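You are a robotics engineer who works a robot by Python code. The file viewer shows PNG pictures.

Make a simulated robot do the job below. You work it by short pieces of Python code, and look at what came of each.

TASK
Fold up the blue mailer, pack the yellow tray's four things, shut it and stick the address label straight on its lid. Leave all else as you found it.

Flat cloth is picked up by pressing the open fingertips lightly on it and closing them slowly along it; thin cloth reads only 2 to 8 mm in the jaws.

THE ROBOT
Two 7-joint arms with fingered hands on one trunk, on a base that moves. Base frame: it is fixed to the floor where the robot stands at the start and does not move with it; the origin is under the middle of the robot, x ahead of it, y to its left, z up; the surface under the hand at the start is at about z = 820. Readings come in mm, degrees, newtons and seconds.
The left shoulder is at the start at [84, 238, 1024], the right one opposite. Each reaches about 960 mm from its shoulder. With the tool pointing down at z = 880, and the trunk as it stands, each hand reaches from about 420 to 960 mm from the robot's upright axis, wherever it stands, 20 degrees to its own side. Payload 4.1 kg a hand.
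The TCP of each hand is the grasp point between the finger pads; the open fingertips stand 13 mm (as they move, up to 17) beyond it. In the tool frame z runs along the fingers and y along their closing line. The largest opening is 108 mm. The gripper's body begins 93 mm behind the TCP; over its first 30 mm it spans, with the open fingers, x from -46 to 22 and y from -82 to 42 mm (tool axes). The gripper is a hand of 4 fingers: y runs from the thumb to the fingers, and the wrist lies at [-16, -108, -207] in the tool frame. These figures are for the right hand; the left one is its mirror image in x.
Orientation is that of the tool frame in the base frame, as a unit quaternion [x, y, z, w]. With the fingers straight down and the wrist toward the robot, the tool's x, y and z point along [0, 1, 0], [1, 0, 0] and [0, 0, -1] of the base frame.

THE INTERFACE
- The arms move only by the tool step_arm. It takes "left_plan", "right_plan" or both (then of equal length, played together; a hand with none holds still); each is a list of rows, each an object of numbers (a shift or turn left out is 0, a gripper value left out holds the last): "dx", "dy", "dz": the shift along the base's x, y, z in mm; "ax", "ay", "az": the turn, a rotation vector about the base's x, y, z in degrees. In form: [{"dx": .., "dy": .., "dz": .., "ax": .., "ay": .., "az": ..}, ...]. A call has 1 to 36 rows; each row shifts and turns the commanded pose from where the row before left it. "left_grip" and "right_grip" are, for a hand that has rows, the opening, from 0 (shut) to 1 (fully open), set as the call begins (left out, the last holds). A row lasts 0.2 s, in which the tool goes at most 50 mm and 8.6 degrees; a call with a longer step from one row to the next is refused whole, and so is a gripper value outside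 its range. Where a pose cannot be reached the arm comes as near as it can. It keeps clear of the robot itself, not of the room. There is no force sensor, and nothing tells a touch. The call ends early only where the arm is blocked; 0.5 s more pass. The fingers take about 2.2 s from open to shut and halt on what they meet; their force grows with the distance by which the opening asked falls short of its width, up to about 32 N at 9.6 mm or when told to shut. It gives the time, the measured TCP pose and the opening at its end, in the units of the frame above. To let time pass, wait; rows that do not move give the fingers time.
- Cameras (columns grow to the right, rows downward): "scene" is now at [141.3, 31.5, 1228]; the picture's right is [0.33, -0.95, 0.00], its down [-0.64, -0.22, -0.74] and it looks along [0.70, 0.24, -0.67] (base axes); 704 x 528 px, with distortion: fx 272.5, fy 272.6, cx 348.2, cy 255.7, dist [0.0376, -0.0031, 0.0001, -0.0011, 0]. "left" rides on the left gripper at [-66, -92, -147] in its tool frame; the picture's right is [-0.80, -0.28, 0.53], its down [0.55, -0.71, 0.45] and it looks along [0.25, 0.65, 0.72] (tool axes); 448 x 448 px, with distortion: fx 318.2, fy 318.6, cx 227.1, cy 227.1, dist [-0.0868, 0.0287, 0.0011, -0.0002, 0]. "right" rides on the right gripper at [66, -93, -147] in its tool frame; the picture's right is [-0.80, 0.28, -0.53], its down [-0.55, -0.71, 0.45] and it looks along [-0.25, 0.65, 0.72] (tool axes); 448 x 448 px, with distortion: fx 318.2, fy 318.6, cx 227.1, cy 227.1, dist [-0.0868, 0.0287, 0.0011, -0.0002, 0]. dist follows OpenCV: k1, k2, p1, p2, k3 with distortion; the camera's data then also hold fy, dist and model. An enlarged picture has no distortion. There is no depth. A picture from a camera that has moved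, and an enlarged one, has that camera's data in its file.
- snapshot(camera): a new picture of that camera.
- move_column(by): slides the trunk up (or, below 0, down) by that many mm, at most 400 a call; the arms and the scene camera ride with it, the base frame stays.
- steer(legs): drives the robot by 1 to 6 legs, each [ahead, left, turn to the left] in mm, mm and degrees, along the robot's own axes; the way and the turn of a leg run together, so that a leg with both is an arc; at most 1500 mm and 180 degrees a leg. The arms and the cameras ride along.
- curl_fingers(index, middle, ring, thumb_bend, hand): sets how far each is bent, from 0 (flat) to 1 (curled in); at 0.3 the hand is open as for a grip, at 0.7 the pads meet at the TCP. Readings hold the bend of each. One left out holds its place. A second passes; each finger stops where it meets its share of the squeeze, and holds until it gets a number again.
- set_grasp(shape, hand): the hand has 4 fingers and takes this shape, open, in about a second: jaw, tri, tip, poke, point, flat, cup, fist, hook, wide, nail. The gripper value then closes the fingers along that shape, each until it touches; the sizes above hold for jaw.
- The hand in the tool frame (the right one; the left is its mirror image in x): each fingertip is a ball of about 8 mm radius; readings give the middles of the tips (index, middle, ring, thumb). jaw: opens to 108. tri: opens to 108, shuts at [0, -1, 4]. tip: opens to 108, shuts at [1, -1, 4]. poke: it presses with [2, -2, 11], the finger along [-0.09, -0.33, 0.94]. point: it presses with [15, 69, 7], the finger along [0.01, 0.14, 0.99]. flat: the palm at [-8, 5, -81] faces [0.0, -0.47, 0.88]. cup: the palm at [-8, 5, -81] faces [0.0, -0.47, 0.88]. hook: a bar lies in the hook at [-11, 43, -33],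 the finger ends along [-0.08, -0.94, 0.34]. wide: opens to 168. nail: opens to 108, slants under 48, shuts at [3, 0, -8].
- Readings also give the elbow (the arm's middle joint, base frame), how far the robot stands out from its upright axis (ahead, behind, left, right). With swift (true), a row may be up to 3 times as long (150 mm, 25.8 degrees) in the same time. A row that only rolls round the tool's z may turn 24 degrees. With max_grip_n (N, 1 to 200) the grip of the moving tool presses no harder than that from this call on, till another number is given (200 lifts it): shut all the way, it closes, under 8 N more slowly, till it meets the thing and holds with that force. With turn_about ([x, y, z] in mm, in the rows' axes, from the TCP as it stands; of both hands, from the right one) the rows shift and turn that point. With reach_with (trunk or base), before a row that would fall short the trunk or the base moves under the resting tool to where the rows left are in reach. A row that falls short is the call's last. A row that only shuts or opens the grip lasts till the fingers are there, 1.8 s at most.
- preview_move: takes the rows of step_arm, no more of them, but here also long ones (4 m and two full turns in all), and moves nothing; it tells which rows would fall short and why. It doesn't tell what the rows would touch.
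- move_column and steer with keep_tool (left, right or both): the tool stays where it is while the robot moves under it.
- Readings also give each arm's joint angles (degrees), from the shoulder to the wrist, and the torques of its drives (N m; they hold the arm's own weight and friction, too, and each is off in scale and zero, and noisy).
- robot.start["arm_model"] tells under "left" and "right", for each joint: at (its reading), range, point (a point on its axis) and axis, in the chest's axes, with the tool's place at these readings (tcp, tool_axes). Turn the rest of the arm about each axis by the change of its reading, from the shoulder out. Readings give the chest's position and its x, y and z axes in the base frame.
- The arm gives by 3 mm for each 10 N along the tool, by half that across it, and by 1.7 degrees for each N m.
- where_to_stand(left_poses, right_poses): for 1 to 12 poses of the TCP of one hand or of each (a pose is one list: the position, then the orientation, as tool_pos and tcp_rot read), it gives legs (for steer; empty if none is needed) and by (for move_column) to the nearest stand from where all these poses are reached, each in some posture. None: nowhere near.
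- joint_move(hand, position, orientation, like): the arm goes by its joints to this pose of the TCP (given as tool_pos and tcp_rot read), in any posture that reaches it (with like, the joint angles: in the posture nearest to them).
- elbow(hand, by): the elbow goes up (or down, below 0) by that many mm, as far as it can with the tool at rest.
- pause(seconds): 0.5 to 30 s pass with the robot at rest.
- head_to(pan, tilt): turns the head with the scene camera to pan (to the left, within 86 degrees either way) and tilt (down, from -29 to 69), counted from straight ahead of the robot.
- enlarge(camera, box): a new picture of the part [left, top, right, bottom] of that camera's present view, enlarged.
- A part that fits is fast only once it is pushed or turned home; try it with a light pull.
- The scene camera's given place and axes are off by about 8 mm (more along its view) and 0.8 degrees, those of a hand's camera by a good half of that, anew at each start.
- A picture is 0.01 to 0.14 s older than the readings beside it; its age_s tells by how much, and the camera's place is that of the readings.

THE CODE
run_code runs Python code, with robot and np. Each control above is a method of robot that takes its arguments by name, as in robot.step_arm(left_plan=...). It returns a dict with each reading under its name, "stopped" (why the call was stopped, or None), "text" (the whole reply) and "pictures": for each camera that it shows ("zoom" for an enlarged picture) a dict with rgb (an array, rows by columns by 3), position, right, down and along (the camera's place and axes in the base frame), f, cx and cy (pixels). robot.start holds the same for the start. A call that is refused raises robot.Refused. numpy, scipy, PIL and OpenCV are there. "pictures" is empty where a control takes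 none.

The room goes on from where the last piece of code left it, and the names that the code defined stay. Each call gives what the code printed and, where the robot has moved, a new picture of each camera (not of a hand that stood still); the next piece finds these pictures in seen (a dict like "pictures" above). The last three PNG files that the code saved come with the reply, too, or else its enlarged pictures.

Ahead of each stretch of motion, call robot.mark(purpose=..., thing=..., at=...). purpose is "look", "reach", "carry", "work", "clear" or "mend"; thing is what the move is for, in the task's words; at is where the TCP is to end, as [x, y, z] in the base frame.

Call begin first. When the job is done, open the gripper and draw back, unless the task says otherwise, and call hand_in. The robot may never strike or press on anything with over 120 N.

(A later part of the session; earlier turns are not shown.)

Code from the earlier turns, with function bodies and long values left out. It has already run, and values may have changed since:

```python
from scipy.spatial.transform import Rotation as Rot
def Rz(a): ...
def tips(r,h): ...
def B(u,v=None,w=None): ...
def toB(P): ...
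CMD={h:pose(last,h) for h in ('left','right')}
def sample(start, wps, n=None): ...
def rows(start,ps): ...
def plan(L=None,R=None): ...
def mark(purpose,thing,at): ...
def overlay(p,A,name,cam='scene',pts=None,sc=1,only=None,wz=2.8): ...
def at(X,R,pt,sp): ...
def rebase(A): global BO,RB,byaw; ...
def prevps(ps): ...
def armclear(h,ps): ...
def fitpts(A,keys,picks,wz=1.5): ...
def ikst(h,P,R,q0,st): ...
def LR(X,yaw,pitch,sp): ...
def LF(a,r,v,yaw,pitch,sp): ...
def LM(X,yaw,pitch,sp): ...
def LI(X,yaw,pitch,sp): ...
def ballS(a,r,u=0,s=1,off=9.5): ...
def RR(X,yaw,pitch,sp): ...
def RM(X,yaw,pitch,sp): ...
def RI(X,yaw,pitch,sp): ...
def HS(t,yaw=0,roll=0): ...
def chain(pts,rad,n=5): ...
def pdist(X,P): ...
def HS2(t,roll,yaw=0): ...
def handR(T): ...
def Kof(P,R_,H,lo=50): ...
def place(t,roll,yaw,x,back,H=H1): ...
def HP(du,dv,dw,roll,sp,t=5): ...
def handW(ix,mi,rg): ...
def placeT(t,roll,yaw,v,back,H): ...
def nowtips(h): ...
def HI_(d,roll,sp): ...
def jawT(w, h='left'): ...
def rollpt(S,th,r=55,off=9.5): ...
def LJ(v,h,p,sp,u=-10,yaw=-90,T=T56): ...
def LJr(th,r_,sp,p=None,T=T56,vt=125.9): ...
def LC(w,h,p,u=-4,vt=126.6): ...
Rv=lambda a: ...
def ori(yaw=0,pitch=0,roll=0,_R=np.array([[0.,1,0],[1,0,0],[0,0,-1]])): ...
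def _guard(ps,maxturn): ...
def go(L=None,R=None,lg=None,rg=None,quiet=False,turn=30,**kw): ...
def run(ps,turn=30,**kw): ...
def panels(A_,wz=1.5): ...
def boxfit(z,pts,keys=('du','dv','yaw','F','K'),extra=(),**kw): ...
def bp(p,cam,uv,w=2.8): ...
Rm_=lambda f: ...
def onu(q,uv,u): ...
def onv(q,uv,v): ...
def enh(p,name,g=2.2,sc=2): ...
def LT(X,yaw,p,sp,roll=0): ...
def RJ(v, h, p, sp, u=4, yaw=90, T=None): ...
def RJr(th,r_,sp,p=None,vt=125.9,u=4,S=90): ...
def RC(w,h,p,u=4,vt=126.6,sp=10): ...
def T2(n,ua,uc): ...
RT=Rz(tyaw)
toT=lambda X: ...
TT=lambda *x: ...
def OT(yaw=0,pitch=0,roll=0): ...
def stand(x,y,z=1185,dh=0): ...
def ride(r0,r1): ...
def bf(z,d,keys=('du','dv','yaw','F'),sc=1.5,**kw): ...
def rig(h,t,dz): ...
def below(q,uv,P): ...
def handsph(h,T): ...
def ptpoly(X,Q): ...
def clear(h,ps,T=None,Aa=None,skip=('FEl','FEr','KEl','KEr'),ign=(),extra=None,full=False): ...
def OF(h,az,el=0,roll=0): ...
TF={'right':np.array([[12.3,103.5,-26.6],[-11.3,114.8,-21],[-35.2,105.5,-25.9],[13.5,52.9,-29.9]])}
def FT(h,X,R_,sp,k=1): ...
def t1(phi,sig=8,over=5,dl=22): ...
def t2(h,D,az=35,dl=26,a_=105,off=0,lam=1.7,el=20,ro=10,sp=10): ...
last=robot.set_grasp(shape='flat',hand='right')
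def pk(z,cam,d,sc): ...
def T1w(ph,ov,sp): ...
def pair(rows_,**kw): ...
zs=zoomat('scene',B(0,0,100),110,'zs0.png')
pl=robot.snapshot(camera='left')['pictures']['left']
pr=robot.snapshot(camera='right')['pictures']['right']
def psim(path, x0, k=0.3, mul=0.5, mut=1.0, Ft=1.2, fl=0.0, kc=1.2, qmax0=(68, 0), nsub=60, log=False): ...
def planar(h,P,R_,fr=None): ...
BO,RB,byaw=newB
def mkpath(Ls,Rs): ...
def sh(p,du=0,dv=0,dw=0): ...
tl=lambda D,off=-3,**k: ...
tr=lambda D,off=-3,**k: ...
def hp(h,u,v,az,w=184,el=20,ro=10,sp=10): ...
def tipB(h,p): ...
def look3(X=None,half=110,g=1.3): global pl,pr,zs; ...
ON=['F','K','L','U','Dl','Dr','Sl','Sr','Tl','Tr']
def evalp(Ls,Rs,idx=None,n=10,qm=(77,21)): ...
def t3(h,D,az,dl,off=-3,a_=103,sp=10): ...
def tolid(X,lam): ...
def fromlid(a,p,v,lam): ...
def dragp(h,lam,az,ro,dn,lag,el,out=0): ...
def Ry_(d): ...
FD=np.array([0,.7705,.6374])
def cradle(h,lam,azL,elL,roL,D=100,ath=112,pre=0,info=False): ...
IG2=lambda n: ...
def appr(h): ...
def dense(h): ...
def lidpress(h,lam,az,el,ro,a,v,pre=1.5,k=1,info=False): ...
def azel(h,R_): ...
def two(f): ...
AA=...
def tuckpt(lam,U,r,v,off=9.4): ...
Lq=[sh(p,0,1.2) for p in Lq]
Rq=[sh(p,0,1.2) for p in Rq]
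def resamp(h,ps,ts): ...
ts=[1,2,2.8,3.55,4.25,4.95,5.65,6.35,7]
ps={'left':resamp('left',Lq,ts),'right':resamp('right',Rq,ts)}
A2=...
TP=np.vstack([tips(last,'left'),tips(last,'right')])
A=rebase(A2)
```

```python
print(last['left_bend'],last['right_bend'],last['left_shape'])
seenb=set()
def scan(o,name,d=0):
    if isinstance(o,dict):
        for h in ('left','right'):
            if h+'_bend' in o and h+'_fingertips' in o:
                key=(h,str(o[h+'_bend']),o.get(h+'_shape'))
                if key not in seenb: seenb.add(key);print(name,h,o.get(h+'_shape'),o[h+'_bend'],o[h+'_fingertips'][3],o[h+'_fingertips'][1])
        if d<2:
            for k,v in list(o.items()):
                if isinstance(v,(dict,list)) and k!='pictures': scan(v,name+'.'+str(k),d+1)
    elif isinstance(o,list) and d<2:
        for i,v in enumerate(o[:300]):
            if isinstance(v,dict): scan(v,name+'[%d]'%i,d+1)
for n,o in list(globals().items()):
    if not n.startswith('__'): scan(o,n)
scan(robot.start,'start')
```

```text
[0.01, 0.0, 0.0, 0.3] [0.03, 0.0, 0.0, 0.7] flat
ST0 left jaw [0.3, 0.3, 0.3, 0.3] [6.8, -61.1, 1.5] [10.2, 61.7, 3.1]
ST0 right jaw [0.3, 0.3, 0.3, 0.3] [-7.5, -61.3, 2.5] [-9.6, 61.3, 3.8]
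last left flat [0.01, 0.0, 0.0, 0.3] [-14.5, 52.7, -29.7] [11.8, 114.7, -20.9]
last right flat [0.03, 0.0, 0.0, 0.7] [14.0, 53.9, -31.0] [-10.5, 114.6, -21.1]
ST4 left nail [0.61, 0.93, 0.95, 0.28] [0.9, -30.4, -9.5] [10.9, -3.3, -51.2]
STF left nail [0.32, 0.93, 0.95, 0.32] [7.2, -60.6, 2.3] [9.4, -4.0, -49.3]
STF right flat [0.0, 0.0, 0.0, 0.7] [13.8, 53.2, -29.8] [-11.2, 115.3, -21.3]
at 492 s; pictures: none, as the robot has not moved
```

```python
lam0=A['L']+.6
def ORc(h,lam,az,tau): return RB@Ry_(tau-lam)@RB.T@OF(h,az,0,90)
Rst=ORc('left',3,68,18);print(azel('left',Rst),azel('left',CMD['left'][1]),azel('right',CMD['right'][1]))
X0=tipB('left',CMD['left']);print(X0)
WL=[sh(CMD['left'],8,8,3)+(12,),sh(CMD['left'],10,48,22)+(25,),FT('left',(88,138,205),OF('left',69,9,72),35),FT('left',(78,128,246),Rst,25)]
th=lambda h,X,R_,sp:at(B(X),R_,TF[h][3],sp)
Rr=OF('right',42,6,40)
WR=[sh(CMD['right'],3,-12,2)+(8,),th('right',fromlid(80,34,-140,3),Rr,10),th('right',fromlid(88,28,-138,3),Rr,10)]
ps=plan(WL,WR);print(len(ps['left']))
for d in (60,72):
    Aa={**A,'L':3,'Dl':d,'Dr':d};print(clear('left',ps['left'],Aa=Aa));print(clear('right',ps['right'],Aa=Aa))
print(prevps(ps)[:50],armclear('left',ps['left']),armclear('right',ps['right']))
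Tt=np.array(TF['left']).copy()
for tt in ([-1,-9,3],[-5,20,-5],[-3,15,-35]):
    Tt[3]=tt;print(clear('left',ps['left'][-1:],T=Tt,Aa={**A,'L':3,'Dl':55}),toB(ps['left'][-1][0]+Rst@tt).round(0))
```

```text
(69, 6, np.float64(76.0)) (84, 19, np.float64(54.0)) (37, 3, np.float64(45.0))
[ 98.   73.  136.7]
8
[(2, 'ix4', 'L'), (4, 'ix5', 'L'), (15, 'ix5', 'L'), (18, 'ix5', 'Dl'), (18, 'ix5', 'Dl'), (18, 'ix5', 'Dl'), (16, 'ix5', 'Dl'), (22, 'md5', 'L')]
[(-5, 'th5', 'Dr'), (-8, 'th5', 'Dr'), (-5, 'th5', 'Dr'), (-2, 'th5', 'Dr'), (1, 'th5', 'Dr'), (4, 'th5', 'Dr'), (6, 'th5', 'Dr'), (7, 'th5', 'Dr')]
[(2, 'ix4', 'L'), (4, 'ix5', 'L'), (15, 'ix5', 'L'), (18, 'ix5', 'L'), (20, 'ix5', 'Dl'), (22, 'ix5', 'Dl'), (19, 'ix5', 'Dl'), (22, 'md5', 'L')]
[(-3, 'th5', 'Dr'), (3, 'th5', 'Dr'), (6, 'th5', 'Dr'), (8, 'th5', 'Dr'), (11, 'th5', 'Dr'), (13, 'th5', 'Dr'), (14, 'th5', 'Dr'), (14, 'th5', 'Dr')]
every row is in reach
left fingertips at the last  (217, array([ 20.,  50.,  -6., 119.,  99., -58., -18.])) (154, array([ 32.,  66., -57., 120.,  34.,  -4.,  80.]))
[(22, 'md5', 'L')] [ 13. 198. 163.]
[(22, 'md5', 'L')] [ 22. 180. 186.]
[(22, 'md5', 'L')] [ 20. 202. 207.]
at 492 s; pictures: scene
```

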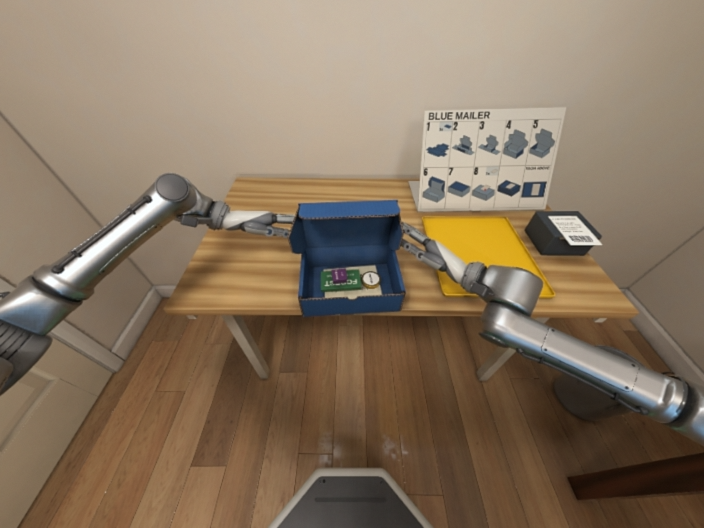

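```python
Rr=CMD['right'][1]
WR=[sh(CMD['right'],3,-12,2)+(8,),th('right',fromlid(78,34,-138,3),Rr,10),th('right',fromlid(86,28,-136,3),Rr,10)]
ps=plan(WL,WR)
mark('mend','lid and dust flaps of the blue mailer',WL[-1][0])
run(ps,turn=45)
last=robot.curl_fingers(thumb_bend=0.9,hand='left');print(last['left_bend'],last['left_fingertips'],last['left_shape'])
look3(B(20,0,100))
```

```text
t 494.9 stopped None
  left B [ 16.7 191.5 169.2] err [-0.9 -1.9 -0.5] [-0.2  0.5 -0.2] flat 103.7 q [23, 59, -14, 120, 105, -48, -19]
     tips [[50.5, 128.1, 248.0], [78.0, 126.3, 244.9], [94.5, 144.4, 238.6], [26.9, 165.7, 225.8]]
  right B [   5.4 -125.1  114.6] err [-0.1  1.5 -0.4] [ 0.2  0.5 -0.1] flat 103.7 q [22, 59, -46, 122, 28, -12, 75]
     tips [[91.0, -126.3, 180.9], [110.6, -134.2, 165.0], [111.9, -154.6, 145.7], [43.0, -134.0, 163.2]]
  elbows [-311.  573.  197.] [-390. -528.  184.]
[0.0, 0.0, 0.0, 0.81] [[-12.9, 102.8, -25.0], [11.8, 114.7, -20.9], [34.9, 105.7, -26.2], [-12.9, 45.9, -28.9]] fingers
at 496 s; pictures: scene, right, left, a.png, b.png, c.png
```

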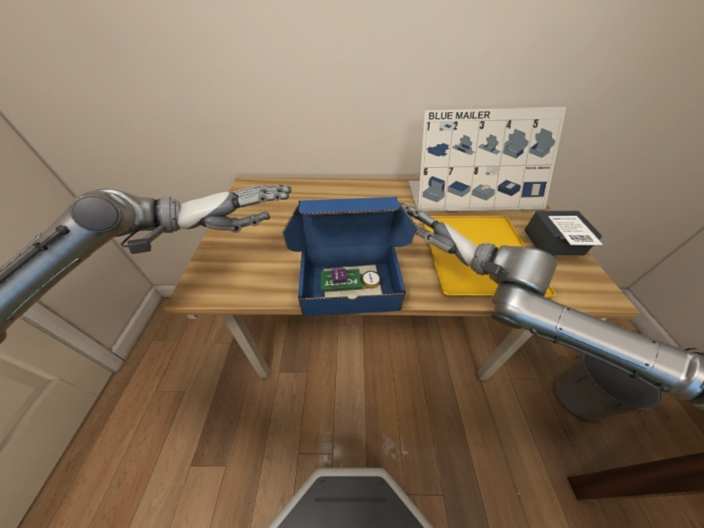

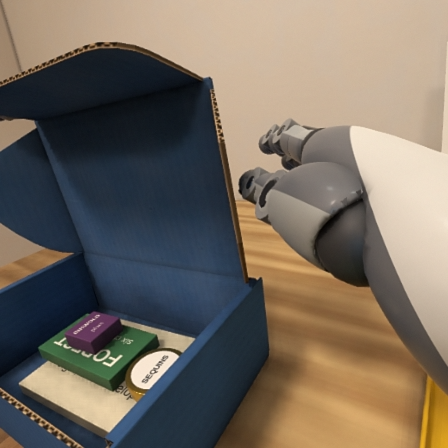

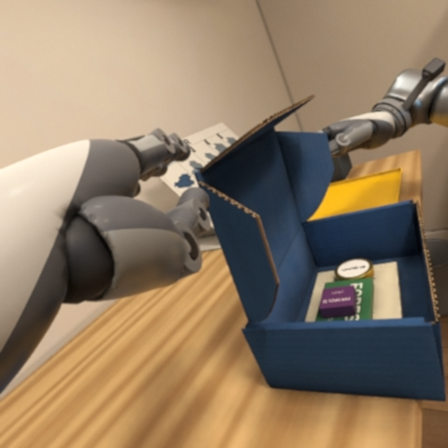

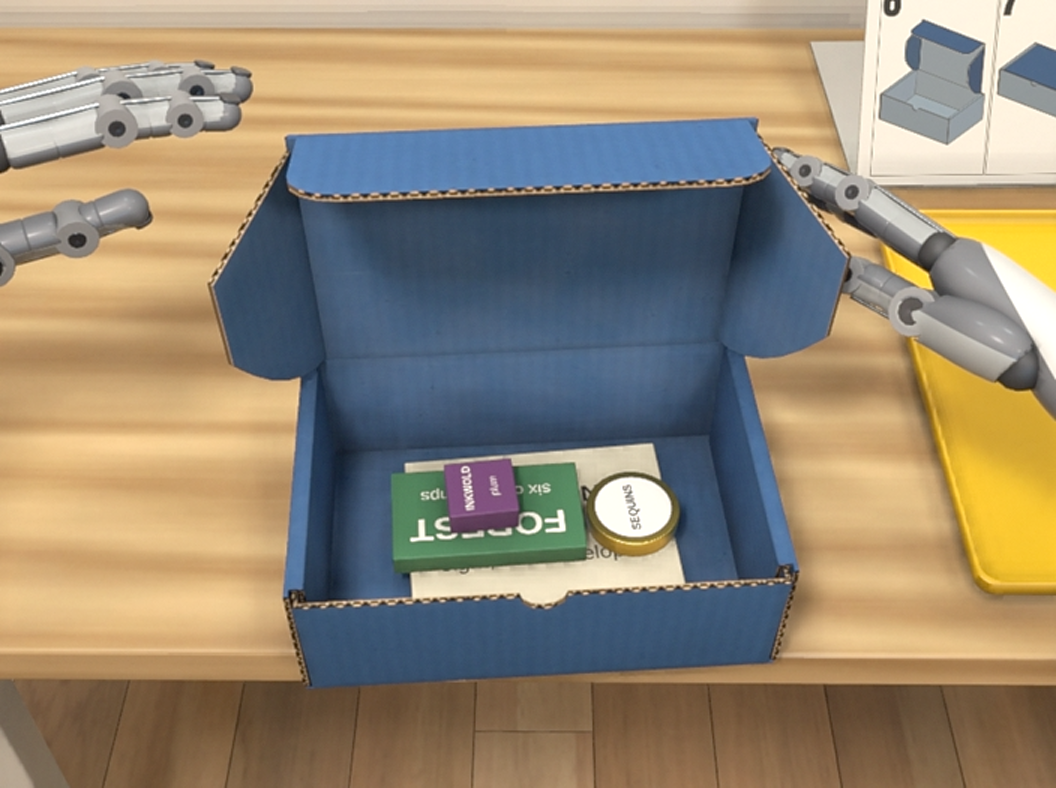

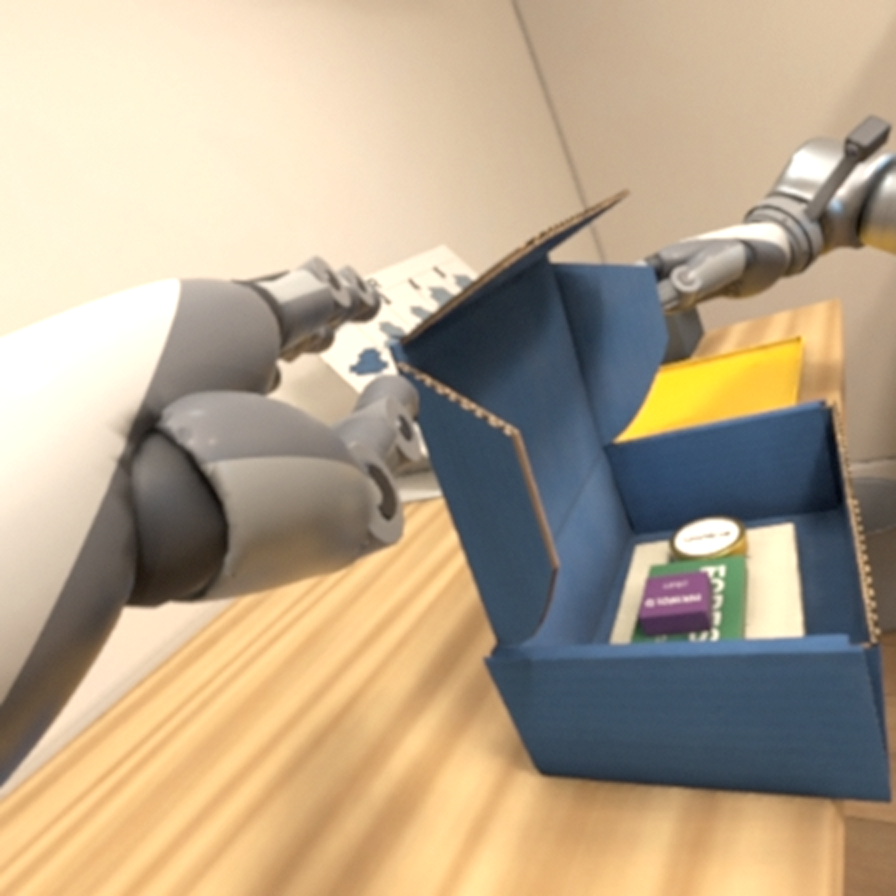

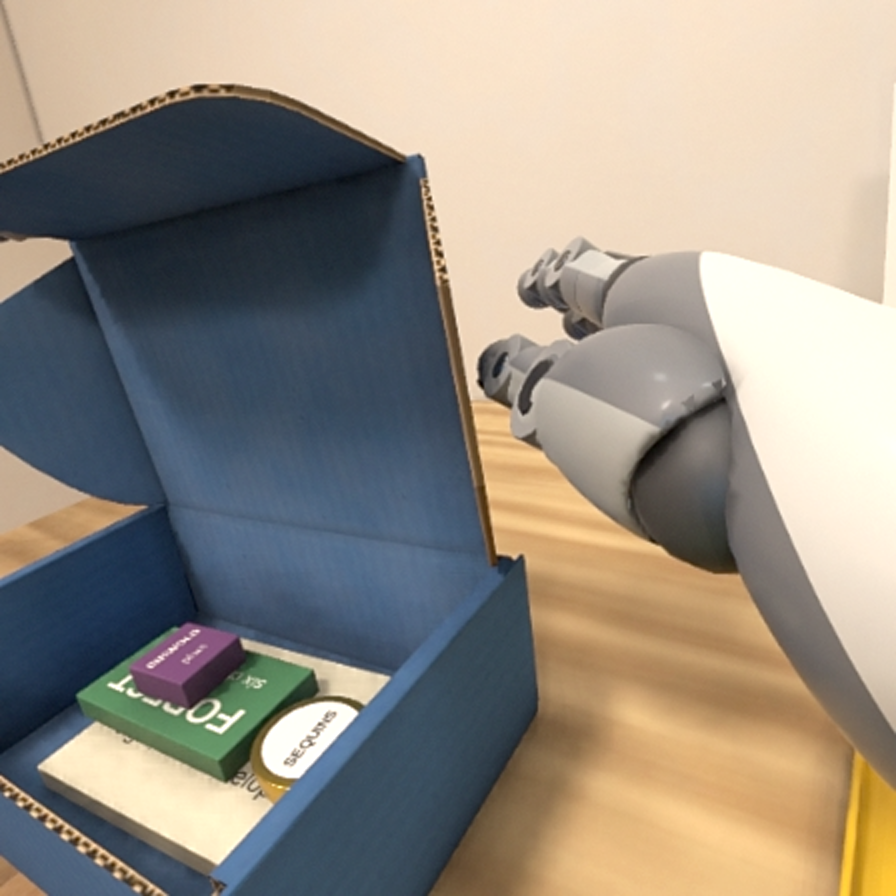

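```python
r=robot.snapshot(camera='left');print([k for k in r.keys()]);print(r.get('left_bend'),r.get('left_fingertips'))
print(r['text'][:1500])
enh(r['pictures']['left'],'b.png',1.2,2)
```

```text
['stopped', 'text', 'taken', 'pictures']
None None
taken
at 496 s; pictures: b.png
```

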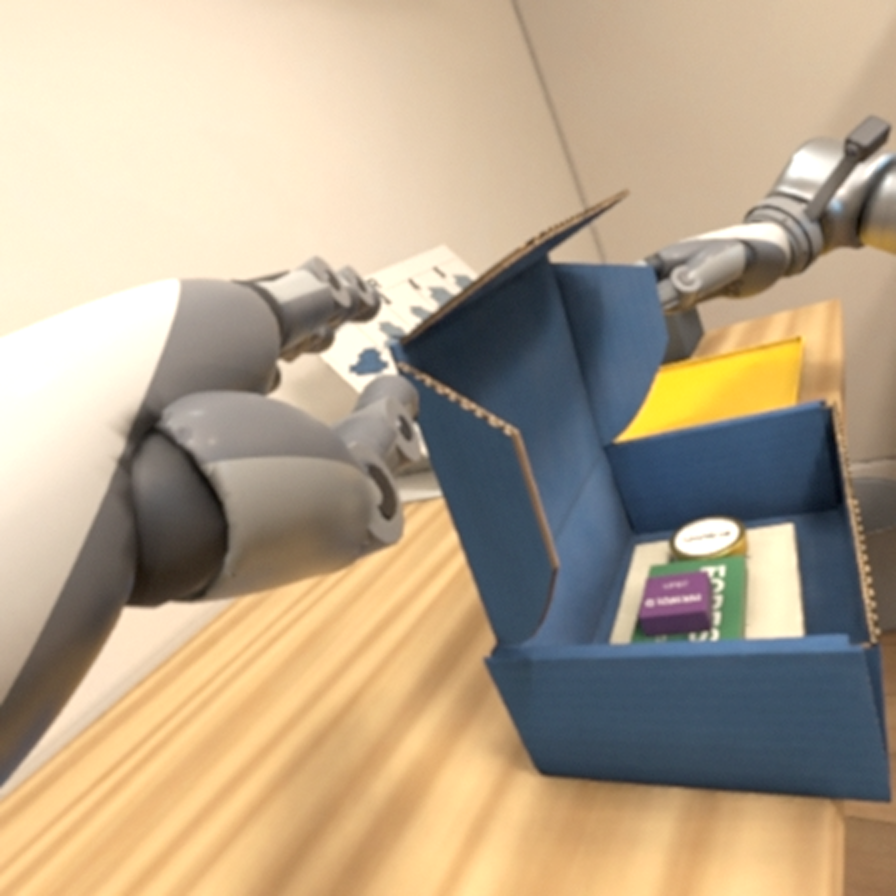

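```python
last=robot.curl_fingers(thumb_bend=0.8,hand='left');print(last['left_bend'],last['left_fingertips'],last['left_shape'])
T_=np.array(last['left_fingertips']);d=T_[3]-T_[1];print(d@FD,d@np.array([0,-.6374,.7705]),d[0])
look3(B(20,0,100))
```

```text
[0.0, 0.0, 0.0, 0.83] [[-12.9, 102.8, -25.0], [11.8, 114.7, -20.9], [34.9, 105.7, -26.2], [-6.2, 15.4, -7.0]] fingers
-67.65079 74.00376999999999 -18.0
at 497 s; pictures: scene, left, a.png, b.png, c.png
```

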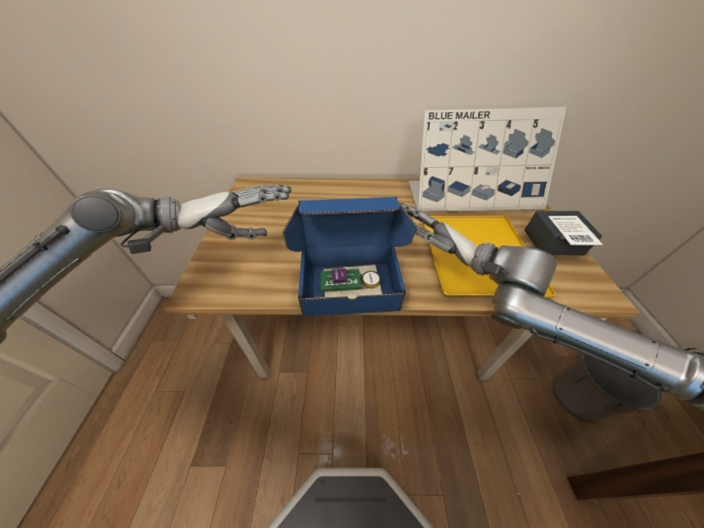

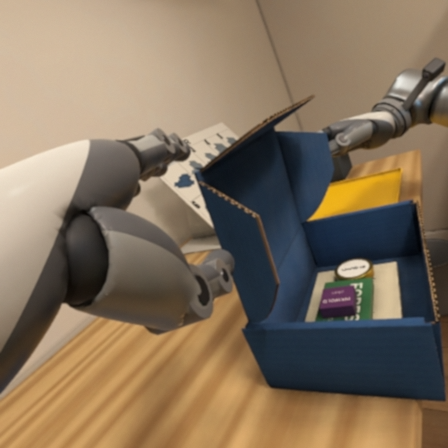

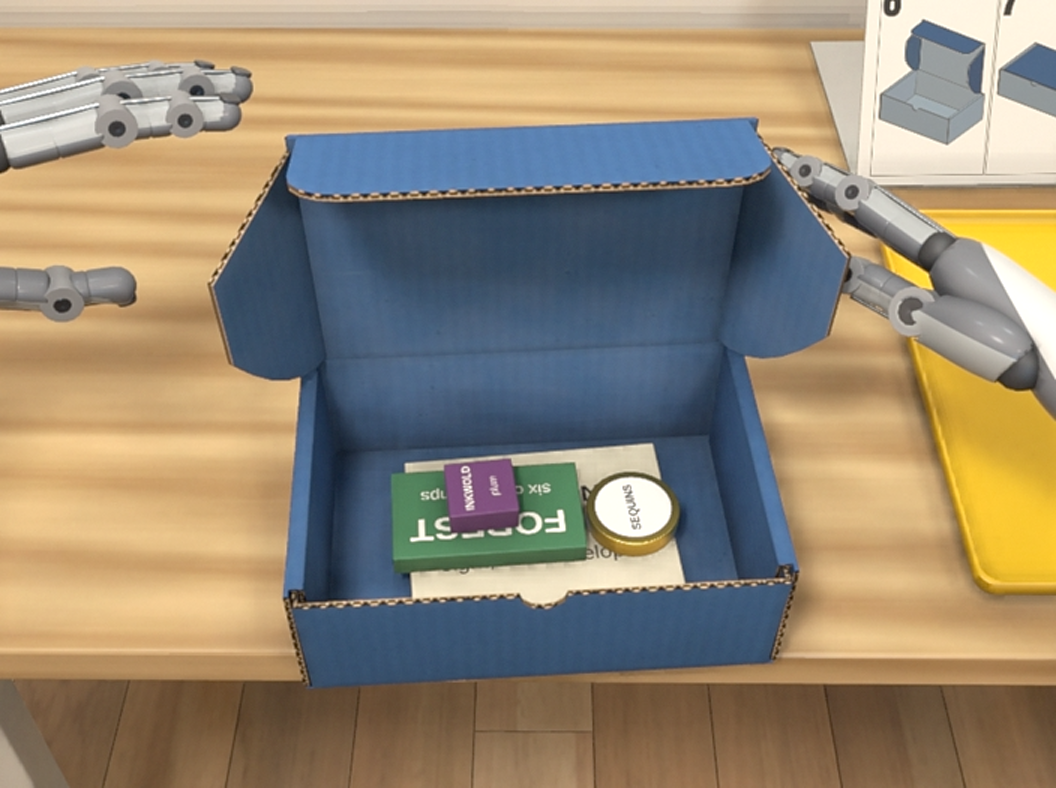

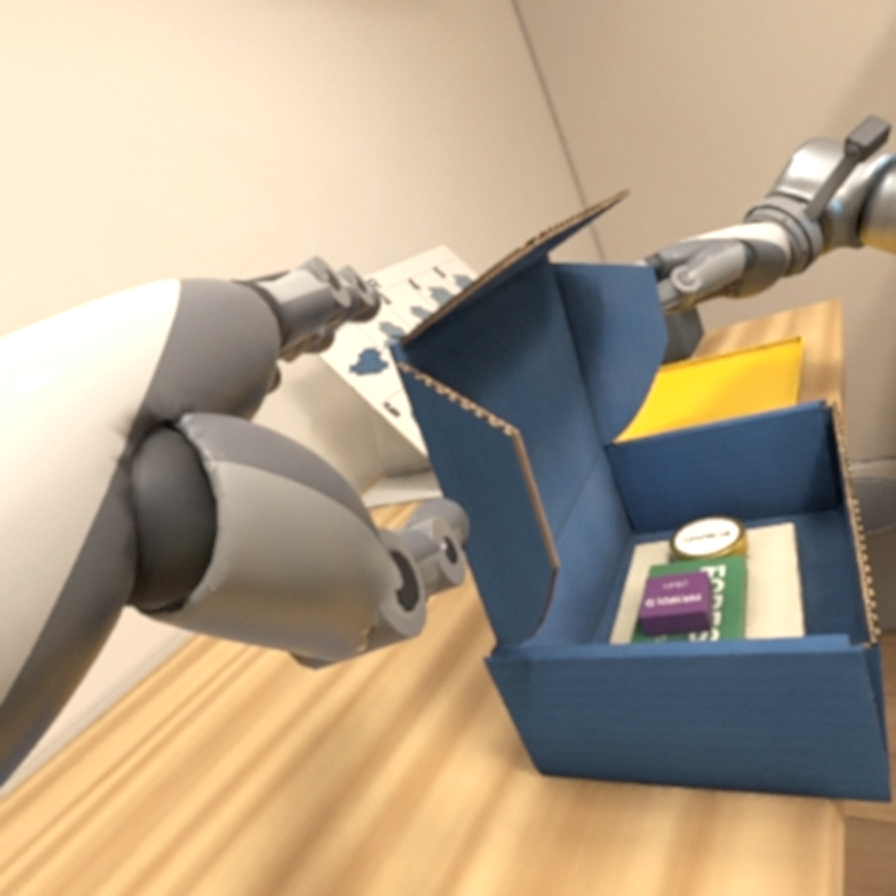

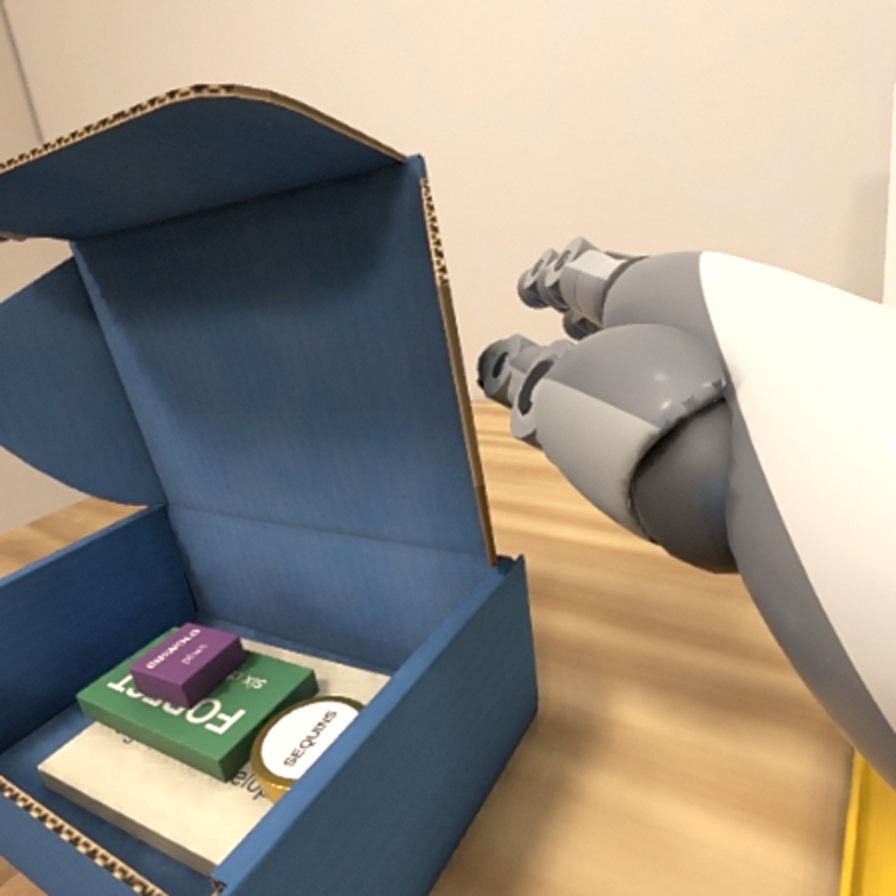

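```python
A2=fitpts({**A,'Dr':55,'Dl':55,'L':3},['du','dv','yaw','F','L','Dl','Dr','U'],pk(zs,'scene',{('F',2):(291,605),('F',1):(793,578),('Sl',0):(307,687),('Sr',0):(775,662),('L',2):(286,135),('L',1):(756,118),('Dl',5):(211,286),('Dl',4):(229,363),('Dr',5):(850,258),('Dr',4):(831,338),('U',3):(736,183),('U',4):(322,200)},1.5)+pk(pr,'right',{('Dr',5):(442,280),('L',1):(421,155),('L',2):(72,240),('Sr',3):(539,706),('Sr',2):(524,556)},2)+pk(pl,'left',{('Dr',5):(650,268),('Dl',5):(517,432),('Dl',4):(555,567),('L',2):(394,343),('Sl',0):(889,800),('Sl',3):(540,772),('Sl',2):(487,658)},2))
A=rebase(A2);print(toT(BO),byaw)
TLc=np.array(last['left_fingertips'])
def cgrip(lam,tau=14,az=72,vth=106,pth=42,lift=0,lam_h=None):
    # left hand: middle finger across the lid's top edge, thumb on the flap; lift>0 is clearance over the edge
    lh=lam if lam_h is None else lam_h
    R_=ORc('left',lh,az,tau);Rb=RB.T@R_;zp=Ry_(tau-lh)@np.array([0,0,1.]);tp=Ry_(tau-lh)@np.array([-1.,0,0])
    E=fromlid(150.5,0,0,lam);md=Rb@TLc[1];thb=Rb@TLc[3];t_th=(pth-(64.6+0)*np.sin(np.radians(tau)))/np.cos(np.radians(tau))
    P=E+zp*(9.4+lift-md@zp)+tp*(t_th-thb@tp);P[1]=vth-thb[1]
    return (B(P),R_)
lam0=A['L']+.6
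c1=cgrip(lam0,lift=9)
print([tolid(x,lam0).round(0).tolist() for x in toB(c1[0]+TLc@c1[1].T)],toB(CMD['left'][0]+TLc@CMD['left'][1].T).round(0).tolist())
WL=[sh(c1,0,48,2)+(18,),sh(c1,0,20,1)+(14,),c1+(10,)]
Rr=CMD['right'][1]
WR=[th('right',fromlid(90,30,-134,lam0),Rr,2),th('right',fromlid(91,32,-121,lam0),Rr,7),th('right',fromlid(92,33,-108,lam0),Rr,6)]
pa={'left':sample(CMD['left'],WL[:1],2)+sample(WL[0][:2],WL[1:2],2)+sample(WL[1][:2],WL[2:],2),'right':sample(CMD['right'],WR[:1],2)+sample(WR[0][:2],WR[1:2],2)+sample(WR[1][:2],WR[2:],2)}
Aa={**A,'Dl':100,'Dr':100}
print(clear('left',pa['left'],Aa=Aa));print(clear('right',pa['right'],Aa=Aa,ign=[('th5','Dr')]))
def shiftbox(p,d,yaw):
    M=Rz(yaw);return (BO+RT@np.array(d,float)+M@(p[0]-BO),M@p[1])
fr=[.1,.25,.43,.61,.78,.92,1]
pb={h:[shiftbox(pa[h][-1],(104*f,-6*f,0),-4*f) for f in fr] for h in pa}
full={h:pa[h]+pb[h] for h in pa}
print(prevps(full)[:50],[armclear(h,full[h]) for h in full])
```

```text
{'du': 1.5, 'dv': 0.7, 'yaw': -0.1, 'F': 85.8, 'L': 4.7, 'Dl': 60.2, 'Dr': 58.1, 'U': 70.5} [ 1.2 -0.1 -1.5  0.5 -0.   0.3 -1.1  0.1  0.   0.7  0.5  0.4 -0.1 -0.6  1.6  1.  -0.2 -1.1 -2.  -0.7  0.9  0.1  2.1 -0.2  1.4  1.5  0.2  0.5 -1.2
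  1.2  0.3  1.1 -0.5 -0.1  0.8 -2.2 -0.9  0.8  0.2  1.  -1.4  1.9  1.3 -0.8 -0.4  0.2 -1.5 -0.5]
[  66.01 -444.61    0.  ] 15.59146480423617
[[168.0, 12.0, 51.0], [166.0, -15.0, 47.0], [160.0, -33.0, 64.0], [103.0, 40.0, 106.0]] [[49.0, 129.0, 249.0], [77.0, 128.0, 246.0], [93.0, 146.0, 240.0], [17.0, 184.0, 185.0]]
[(12, 'ix5', 'U'), (6, 'ix5', 'U'), (5, 'ix5', 'U'), (5, 'ix5', 'U'), (3, 'ix2', 'U'), (-2, 'th5', 'Dl')]
[(21, 'ix5', 'L'), (19, 'ix5', 'Dr'), (14, 'ix5', 'Dr'), (9, 'ix4', 'L'), (3, 'ix4', 'Dr'), (-3, 'ix4', 'L')]
every row is in reach
left fingertips at the last  [(202, array([ 41.,  35., -15.,  91.,  99., -64., -36.])), (183, array([ 33.,  52., -49., 109.,  29., -14.,  76.]))]
at 497 s; pictures: scene
```

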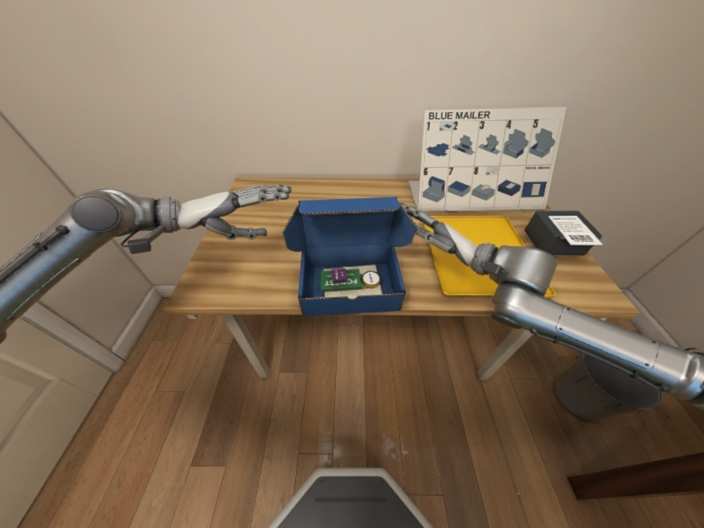

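```python
Rr=OF('right',37,5,24)
WR=[th('right',fromlid(91,30,-134,lam0),OF('right',37,4,35),2),th('right',fromlid(93,32,-121,lam0),OF('right',37,5,27),7),th('right',fromlid(95,33,-108,lam0),Rr,6)]
pa['right']=sample(CMD['right'],WR[:1],2)+sample(WR[0][:2],WR[1:2],2)+sample(WR[1][:2],WR[2:],2)
cr=clear('right',pa['right'],Aa=Aa,ign=[('th5','Dr')]);print(cr)
pb={h:[shiftbox(pa[h][-1],(104*f,-6*f,0),-4*f) for f in fr] for h in pa}
full={h:pa[h]+pb[h] for h in pa}
t_=prevps(full);print(t_[:50],[armclear(h,full[h]) for h in full])
assert cr[-1][0]>=1 and t_.startswith('every')
mark('mend','blue mailer',full['right'][-1][0])
run(full)
look3(B(100,0,100))
```

```text
[(23, 'ix5', 'L'), (22, 'ix5', 'L'), (18, 'ix5', 'Dr'), (14, 'ix5', 'Dr'), (9, 'ix4', 'Dr'), (3, 'ix4', 'L')]
every row is in reach
left fingertips at the last  [(202, array([ 41.,  35., -15.,  91.,  99., -64., -36.])), (174, array([ 30.,  49., -44., 111.,  41., -15.,  83.]))]
t 500.6 stopped None
  left B [139.5  95.1 162.4] err [ 0.  -4.2 -0.1] [0.  0.6 0. ] fingers 81.6 q [44, 41, -23, 92, 105, -56, -36]
     tips [[155.9, 29.7, 244.9], [183.0, 24.2, 244.9], [202.4, 39.8, 240.2], [137.2, 90.8, 173.0]]
  right B [ 84.1 -99.2 135.5] err [-0.1 -1.1 -1.7] [ 0.5  0.1 -0.1] flat 103.7 q [30, 50, -45, 111, 38, -14, 86]
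     tips [[180.7, -125.5, 176.7], [195.3, -129.6, 155.1], [189.9, -143.4, 131.2], [131.2, -126.2, 169.5]]
  elbows [-189.  455.  186.] [-331. -484.  159.]
at 501 s; pictures: scene, right, left, a.png, b.png, c.png
```

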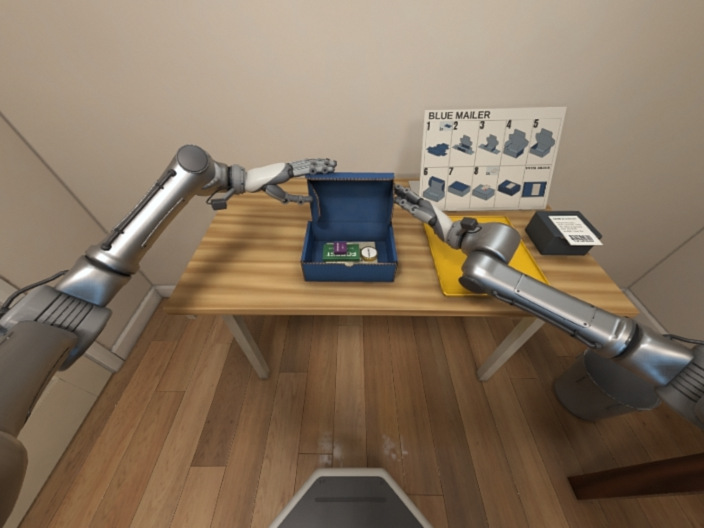

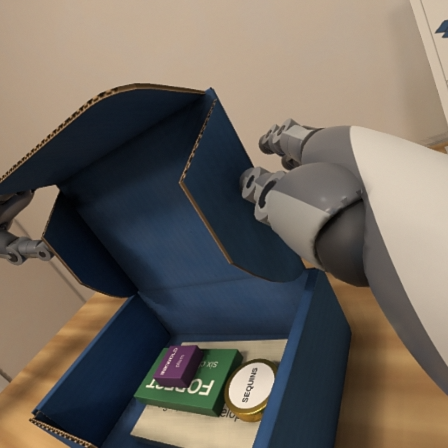

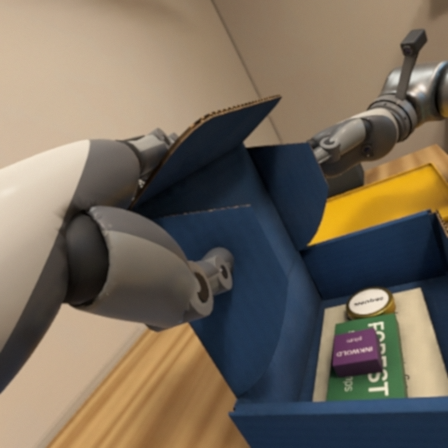

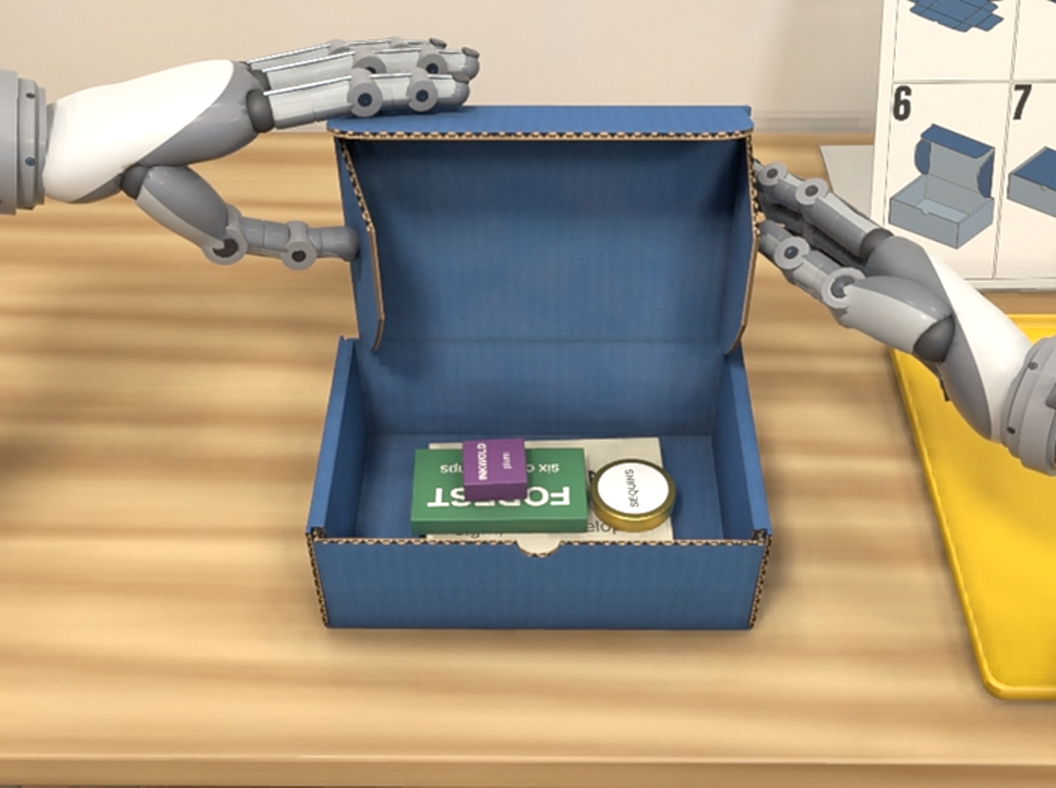

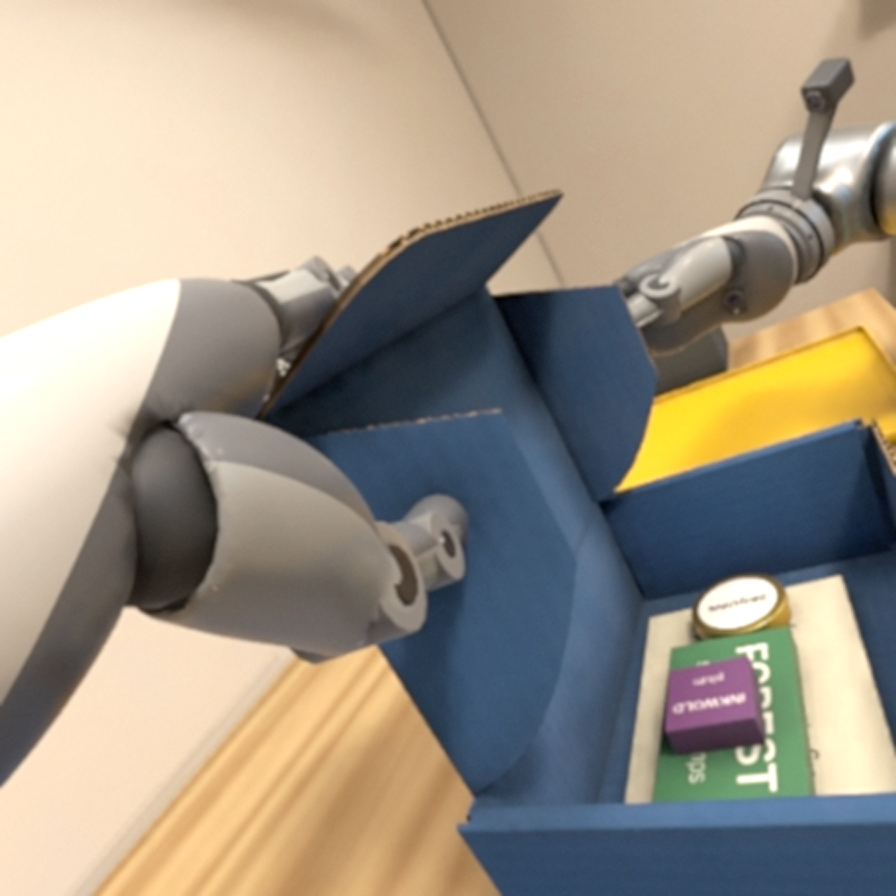

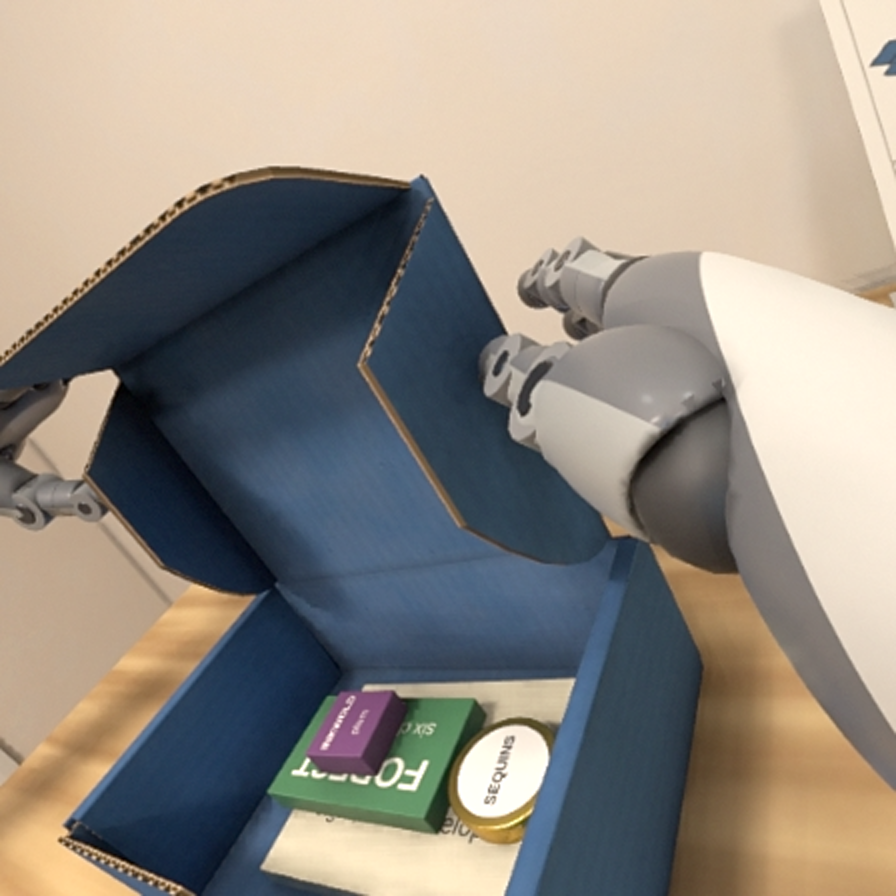

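```python
A2=fitpts({**A,'du':100,'dv':-10,'yaw':-4,'Dr':92,'Dl':110,'L':0},['du','dv','yaw','F','L','Dl','Dr','U'],pk(zs,'scene',{('F',2):(311,540),('F',1):(768,541),('Sl',0):(327,627),('Sr',0):(752,629),('L',1):(749,107),('Dl',5):(371,230),('Dl',4):(380,317),('Dr',5):(758,236),('Dr',4):(744,324),('U',3):(730,136),('U',4):(352,134),('Sl',2):(340,337)},1.5)+pk(pr,'right',{('Dr',5):(362,365),('Dr',4):(463,526),('Dl',5):(87,474),('Dl',4):(161,565),('L',1):(423,176),('Sr',3):(703,667),('Sr',2):(641,538)},2)+pk(pl,'left',{('Dr',5):(615,286),('Dr',4):(655,371),('Dl',5):(499,410),('Dl',4):(577,556),('Sl',2):(458,828)},2))
TP=np.vstack([tips(last,'left'),tips(last,'right')])
overlay(zs,A2,'a.png',sc=1.5,only=ON,pts=TP)
A=rebase(A2);print(toT(BO),byaw);lam0=A['L']+.6
print([tolid(x,lam0).round(0).tolist() for x in toB(TP)],azel('left',CMD['left'][1]),azel('right',CMD['right'][1]))
```

```text
{'du': 93.6, 'dv': -5.0, 'yaw': -4.3, 'F': 86.8, 'L': -1.0, 'Dl': 113.1, 'Dr': 91.1, 'U': 71.0} [ 1.  -0.4 -3.3  1.  -1.3  1.2 -1.1  2.3  0.7 -0.2  3.3 -1.   3.5 -0.2 -1.8  0.3 -1.2  0.8 -4.4 -0.3  2.8 -0.2  1.2 -0.1  1.6 -2.7  1.7 -1.3 -3.2
  0.6 -1.5  1.7  1.9 -0.8  0.7 -0.9  0.2 -2.7  0.4 -1.1  1.5  2.2 -0.8  1.8  0.2  4.4  2.   0.5]
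[ 159.73 -442.91    0.  ] 11.28069216696742
[[166.0, 18.0, 39.0], [166.0, -10.0, 36.0], [161.0, -28.0, 53.0], [94.0, 40.0, 99.0], [98.0, -19.0, -114.0], [76.0, -34.0, -117.0], [52.0, -30.0, -131.0], [90.0, 30.0, -118.0]] (72, 3, np.float64(82.0)) (37, 5, np.float64(24.0))
at 501 s; pictures: a.png
```

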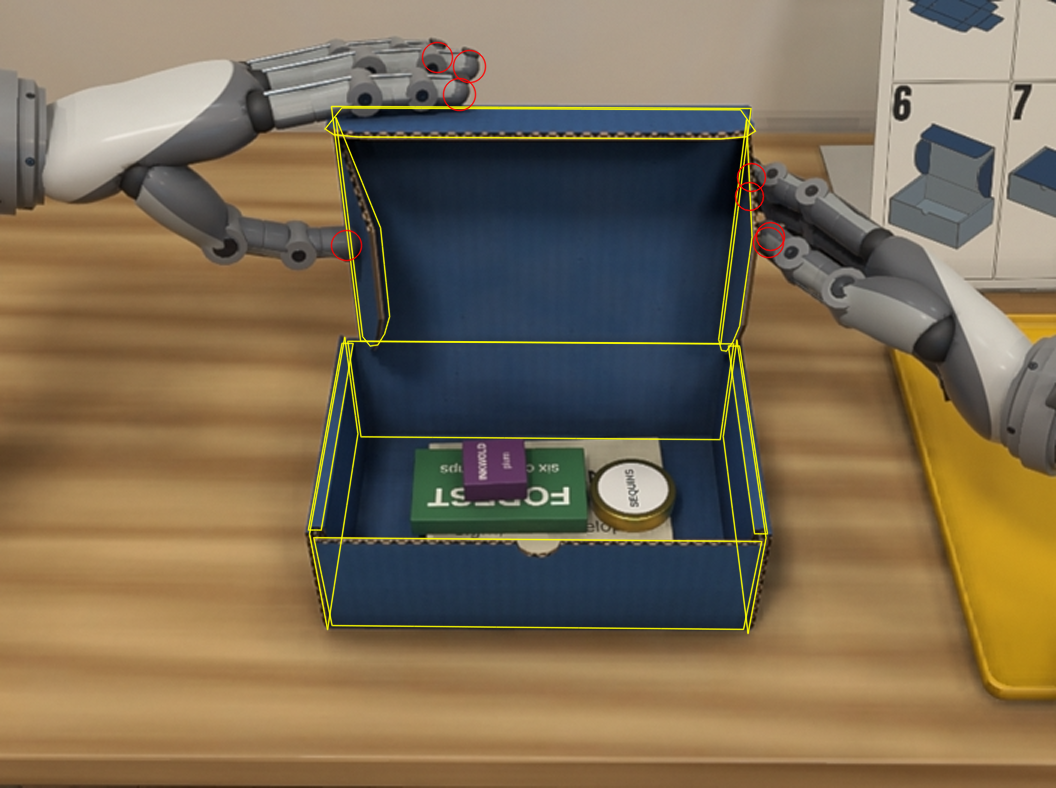

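```python
def cg(lam,slope,lift,t_th,vth,az=72,du=0):
    R_=RB@Ry_(slope)@RB.T@OF('left',az,0,90);Rb=RB.T@R_;zp=Ry_(slope)@np.array([0,0,1.]);tp=Ry_(slope)@np.array([-1.,0,0])
    E=fromlid(150.5,0,0,lam)+[du,0,0];md=Rb@TLc[1];thb=Rb@TLc[3]
    P=E+zp*(9.4+lift-md@zp)+tp*(t_th-thb@tp);P[1]=vth-thb[1]
    return (B(P),R_)
P_,R_=CMD['left'];thb=toB(P_+R_@TLc[3]);E=fromlid(150.5,0,0,lam0);sl=8.7
t_th=(thb-E)@(Ry_(sl)@np.array([-1.,0,0]));lift0=(toB(P_+R_@TLc[1])-E)@(Ry_(sl)@np.array([0,0,1.]))-9.4;vth=thb[1]
print(t_th,lift0,vth,np.linalg.norm(cg(lam0,sl,lift0,t_th,vth)[0]-P_))
# the edge sits still in the hand: roll of the edge on the finger
def cgs(lam,slope,lift,**k): return cg(lam,slope,lift,t_th,vth,**k)
sw=[(0.5,9,1),(3,9,-4),(8,7,-5),(14,3,-5),(20,-2,-5),(26,-6,-5),(32,-9,-5),(37,-11,-5)]
Ls=[cgs(*s) for s in sw]
Xr=tolid(toB(CMD['right'][0]+CMD['right'][1]@TF['right'][3]),lam0);print(Xr)
Rs=[th('right',fromlid(Xr[0]-d,Xr[1],Xr[2]+i,s[0]),OF('right',37+0.1*s[0],5-0.05*s[0],24+0.3*s[0]),10)[:2] for s,i,d in zip(sw,(0,3,7,8,8,8,8,8),(0,1,2,3,4,4,4,4))]
AA=[{**A,'L':s[0]-.6,'Dr':100,'Dl':108,'U':82} for s in sw]
print([tolid(toB(p[0]+p[1]@TLc[3]),s[0]).round(0).tolist() for p,s in zip(Ls,sw)])
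print(clear('left',Ls,Aa=AA,ign=[('th5','Dl'),('md','L'),('md','U'),('ix','U')]));print(clear('right',Rs,Aa=AA,ign=[('th5','Dr')]))
ps={'left':Ls,'right':Rs};print(prevps(ps)[:40],[armclear(h,ps[h]) for h in ps])
```

```text
32.090649880537875 7.658533722079865 98.48340467720232 0.06668710211139176
[  91.38   31.26 -115.47]
[[93.0, 42.0, 98.0], [90.0, 46.0, 98.0], [92.0, 49.0, 98.0], [93.0, 51.0, 98.0], [94.0, 52.0, 98.0], [96.0, 54.0, 98.0], [99.0, 57.0, 98.0], [102.0, 59.0, 98.0]]
[(1, 'rg2', 'U'), (-2, 'rg2', 'L'), (-2, 'rg2', 'U'), (-2, 'rg2', 'U'), (-2, 'rg2', 'U'), (-2, 'rg2', 'U'), (-2, 'rg2', 'U'), (-2, 'rg2', 'U')]
[(10, 'ix4', 'L'), (7, 'ix4', 'L'), (4, 'ix4', 'L'), (3, 'ix4', 'L'), (3, 'ix4', 'Dr'), (2, 'ix4', 'L'), (2, 'ix4', 'Dr'), (1, 'ix4', 'Dr')]
every row is in reach
left fingertips at [(160, array([ 25.,  34., -12., 108.,  95., -55., -54.])), (138, array([ 25.,  50., -47., 113.,  35., -11.,  73.]))]
at 501 s; pictures: scene
```

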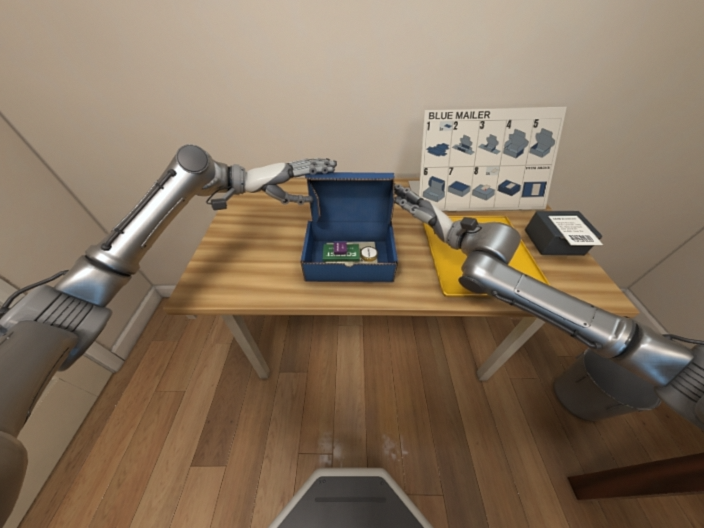

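```python
sw=[(0.5,9,1),(3,8,-4),(8,5,-5),(14,0,-5),(20,-5,-5),(26,-9,-5),(32,-13,-5),(37,-16,-5)]
Ls=[cgs(*s) for s in sw]
mark('work','lid of the blue mailer',Ls[4][0])
run({'left':Ls[:5],'right':Rs[:5]});look3(B(0,0,100))
```

```text
t 502.7 stopped None
  left B [  2.5 107.3 135.3] err [-1.1 -0.2  1.8] [-0.1  0.4  0.4] fingers 77.8 q [34, 42, -21, 103, 102, -49, -47]
     tips [[3.1, 44.3, 224.5], [30.4, 39.5, 227.1], [48.8, 56.9, 226.9], [-2.8, 99.6, 150.8]]
  right B [-27.9 -91.  111.6] err [ 1.  -1.1 -0.4] [ 0.   0.3 -0.5] flat 103.7 q [27, 50, -46, 113, 33, -13, 82]
     tips [[67.5, -103.4, 161.4], [84.1, -107.6, 141.3], [81.9, -123.7, 118.3], [17.1, -106.6, 149.1]]
  elbows [-366.  455.  151.] [-404. -507.  144.]
at 503 s; pictures: scene, right, left, a.png, b.png, c.png
```

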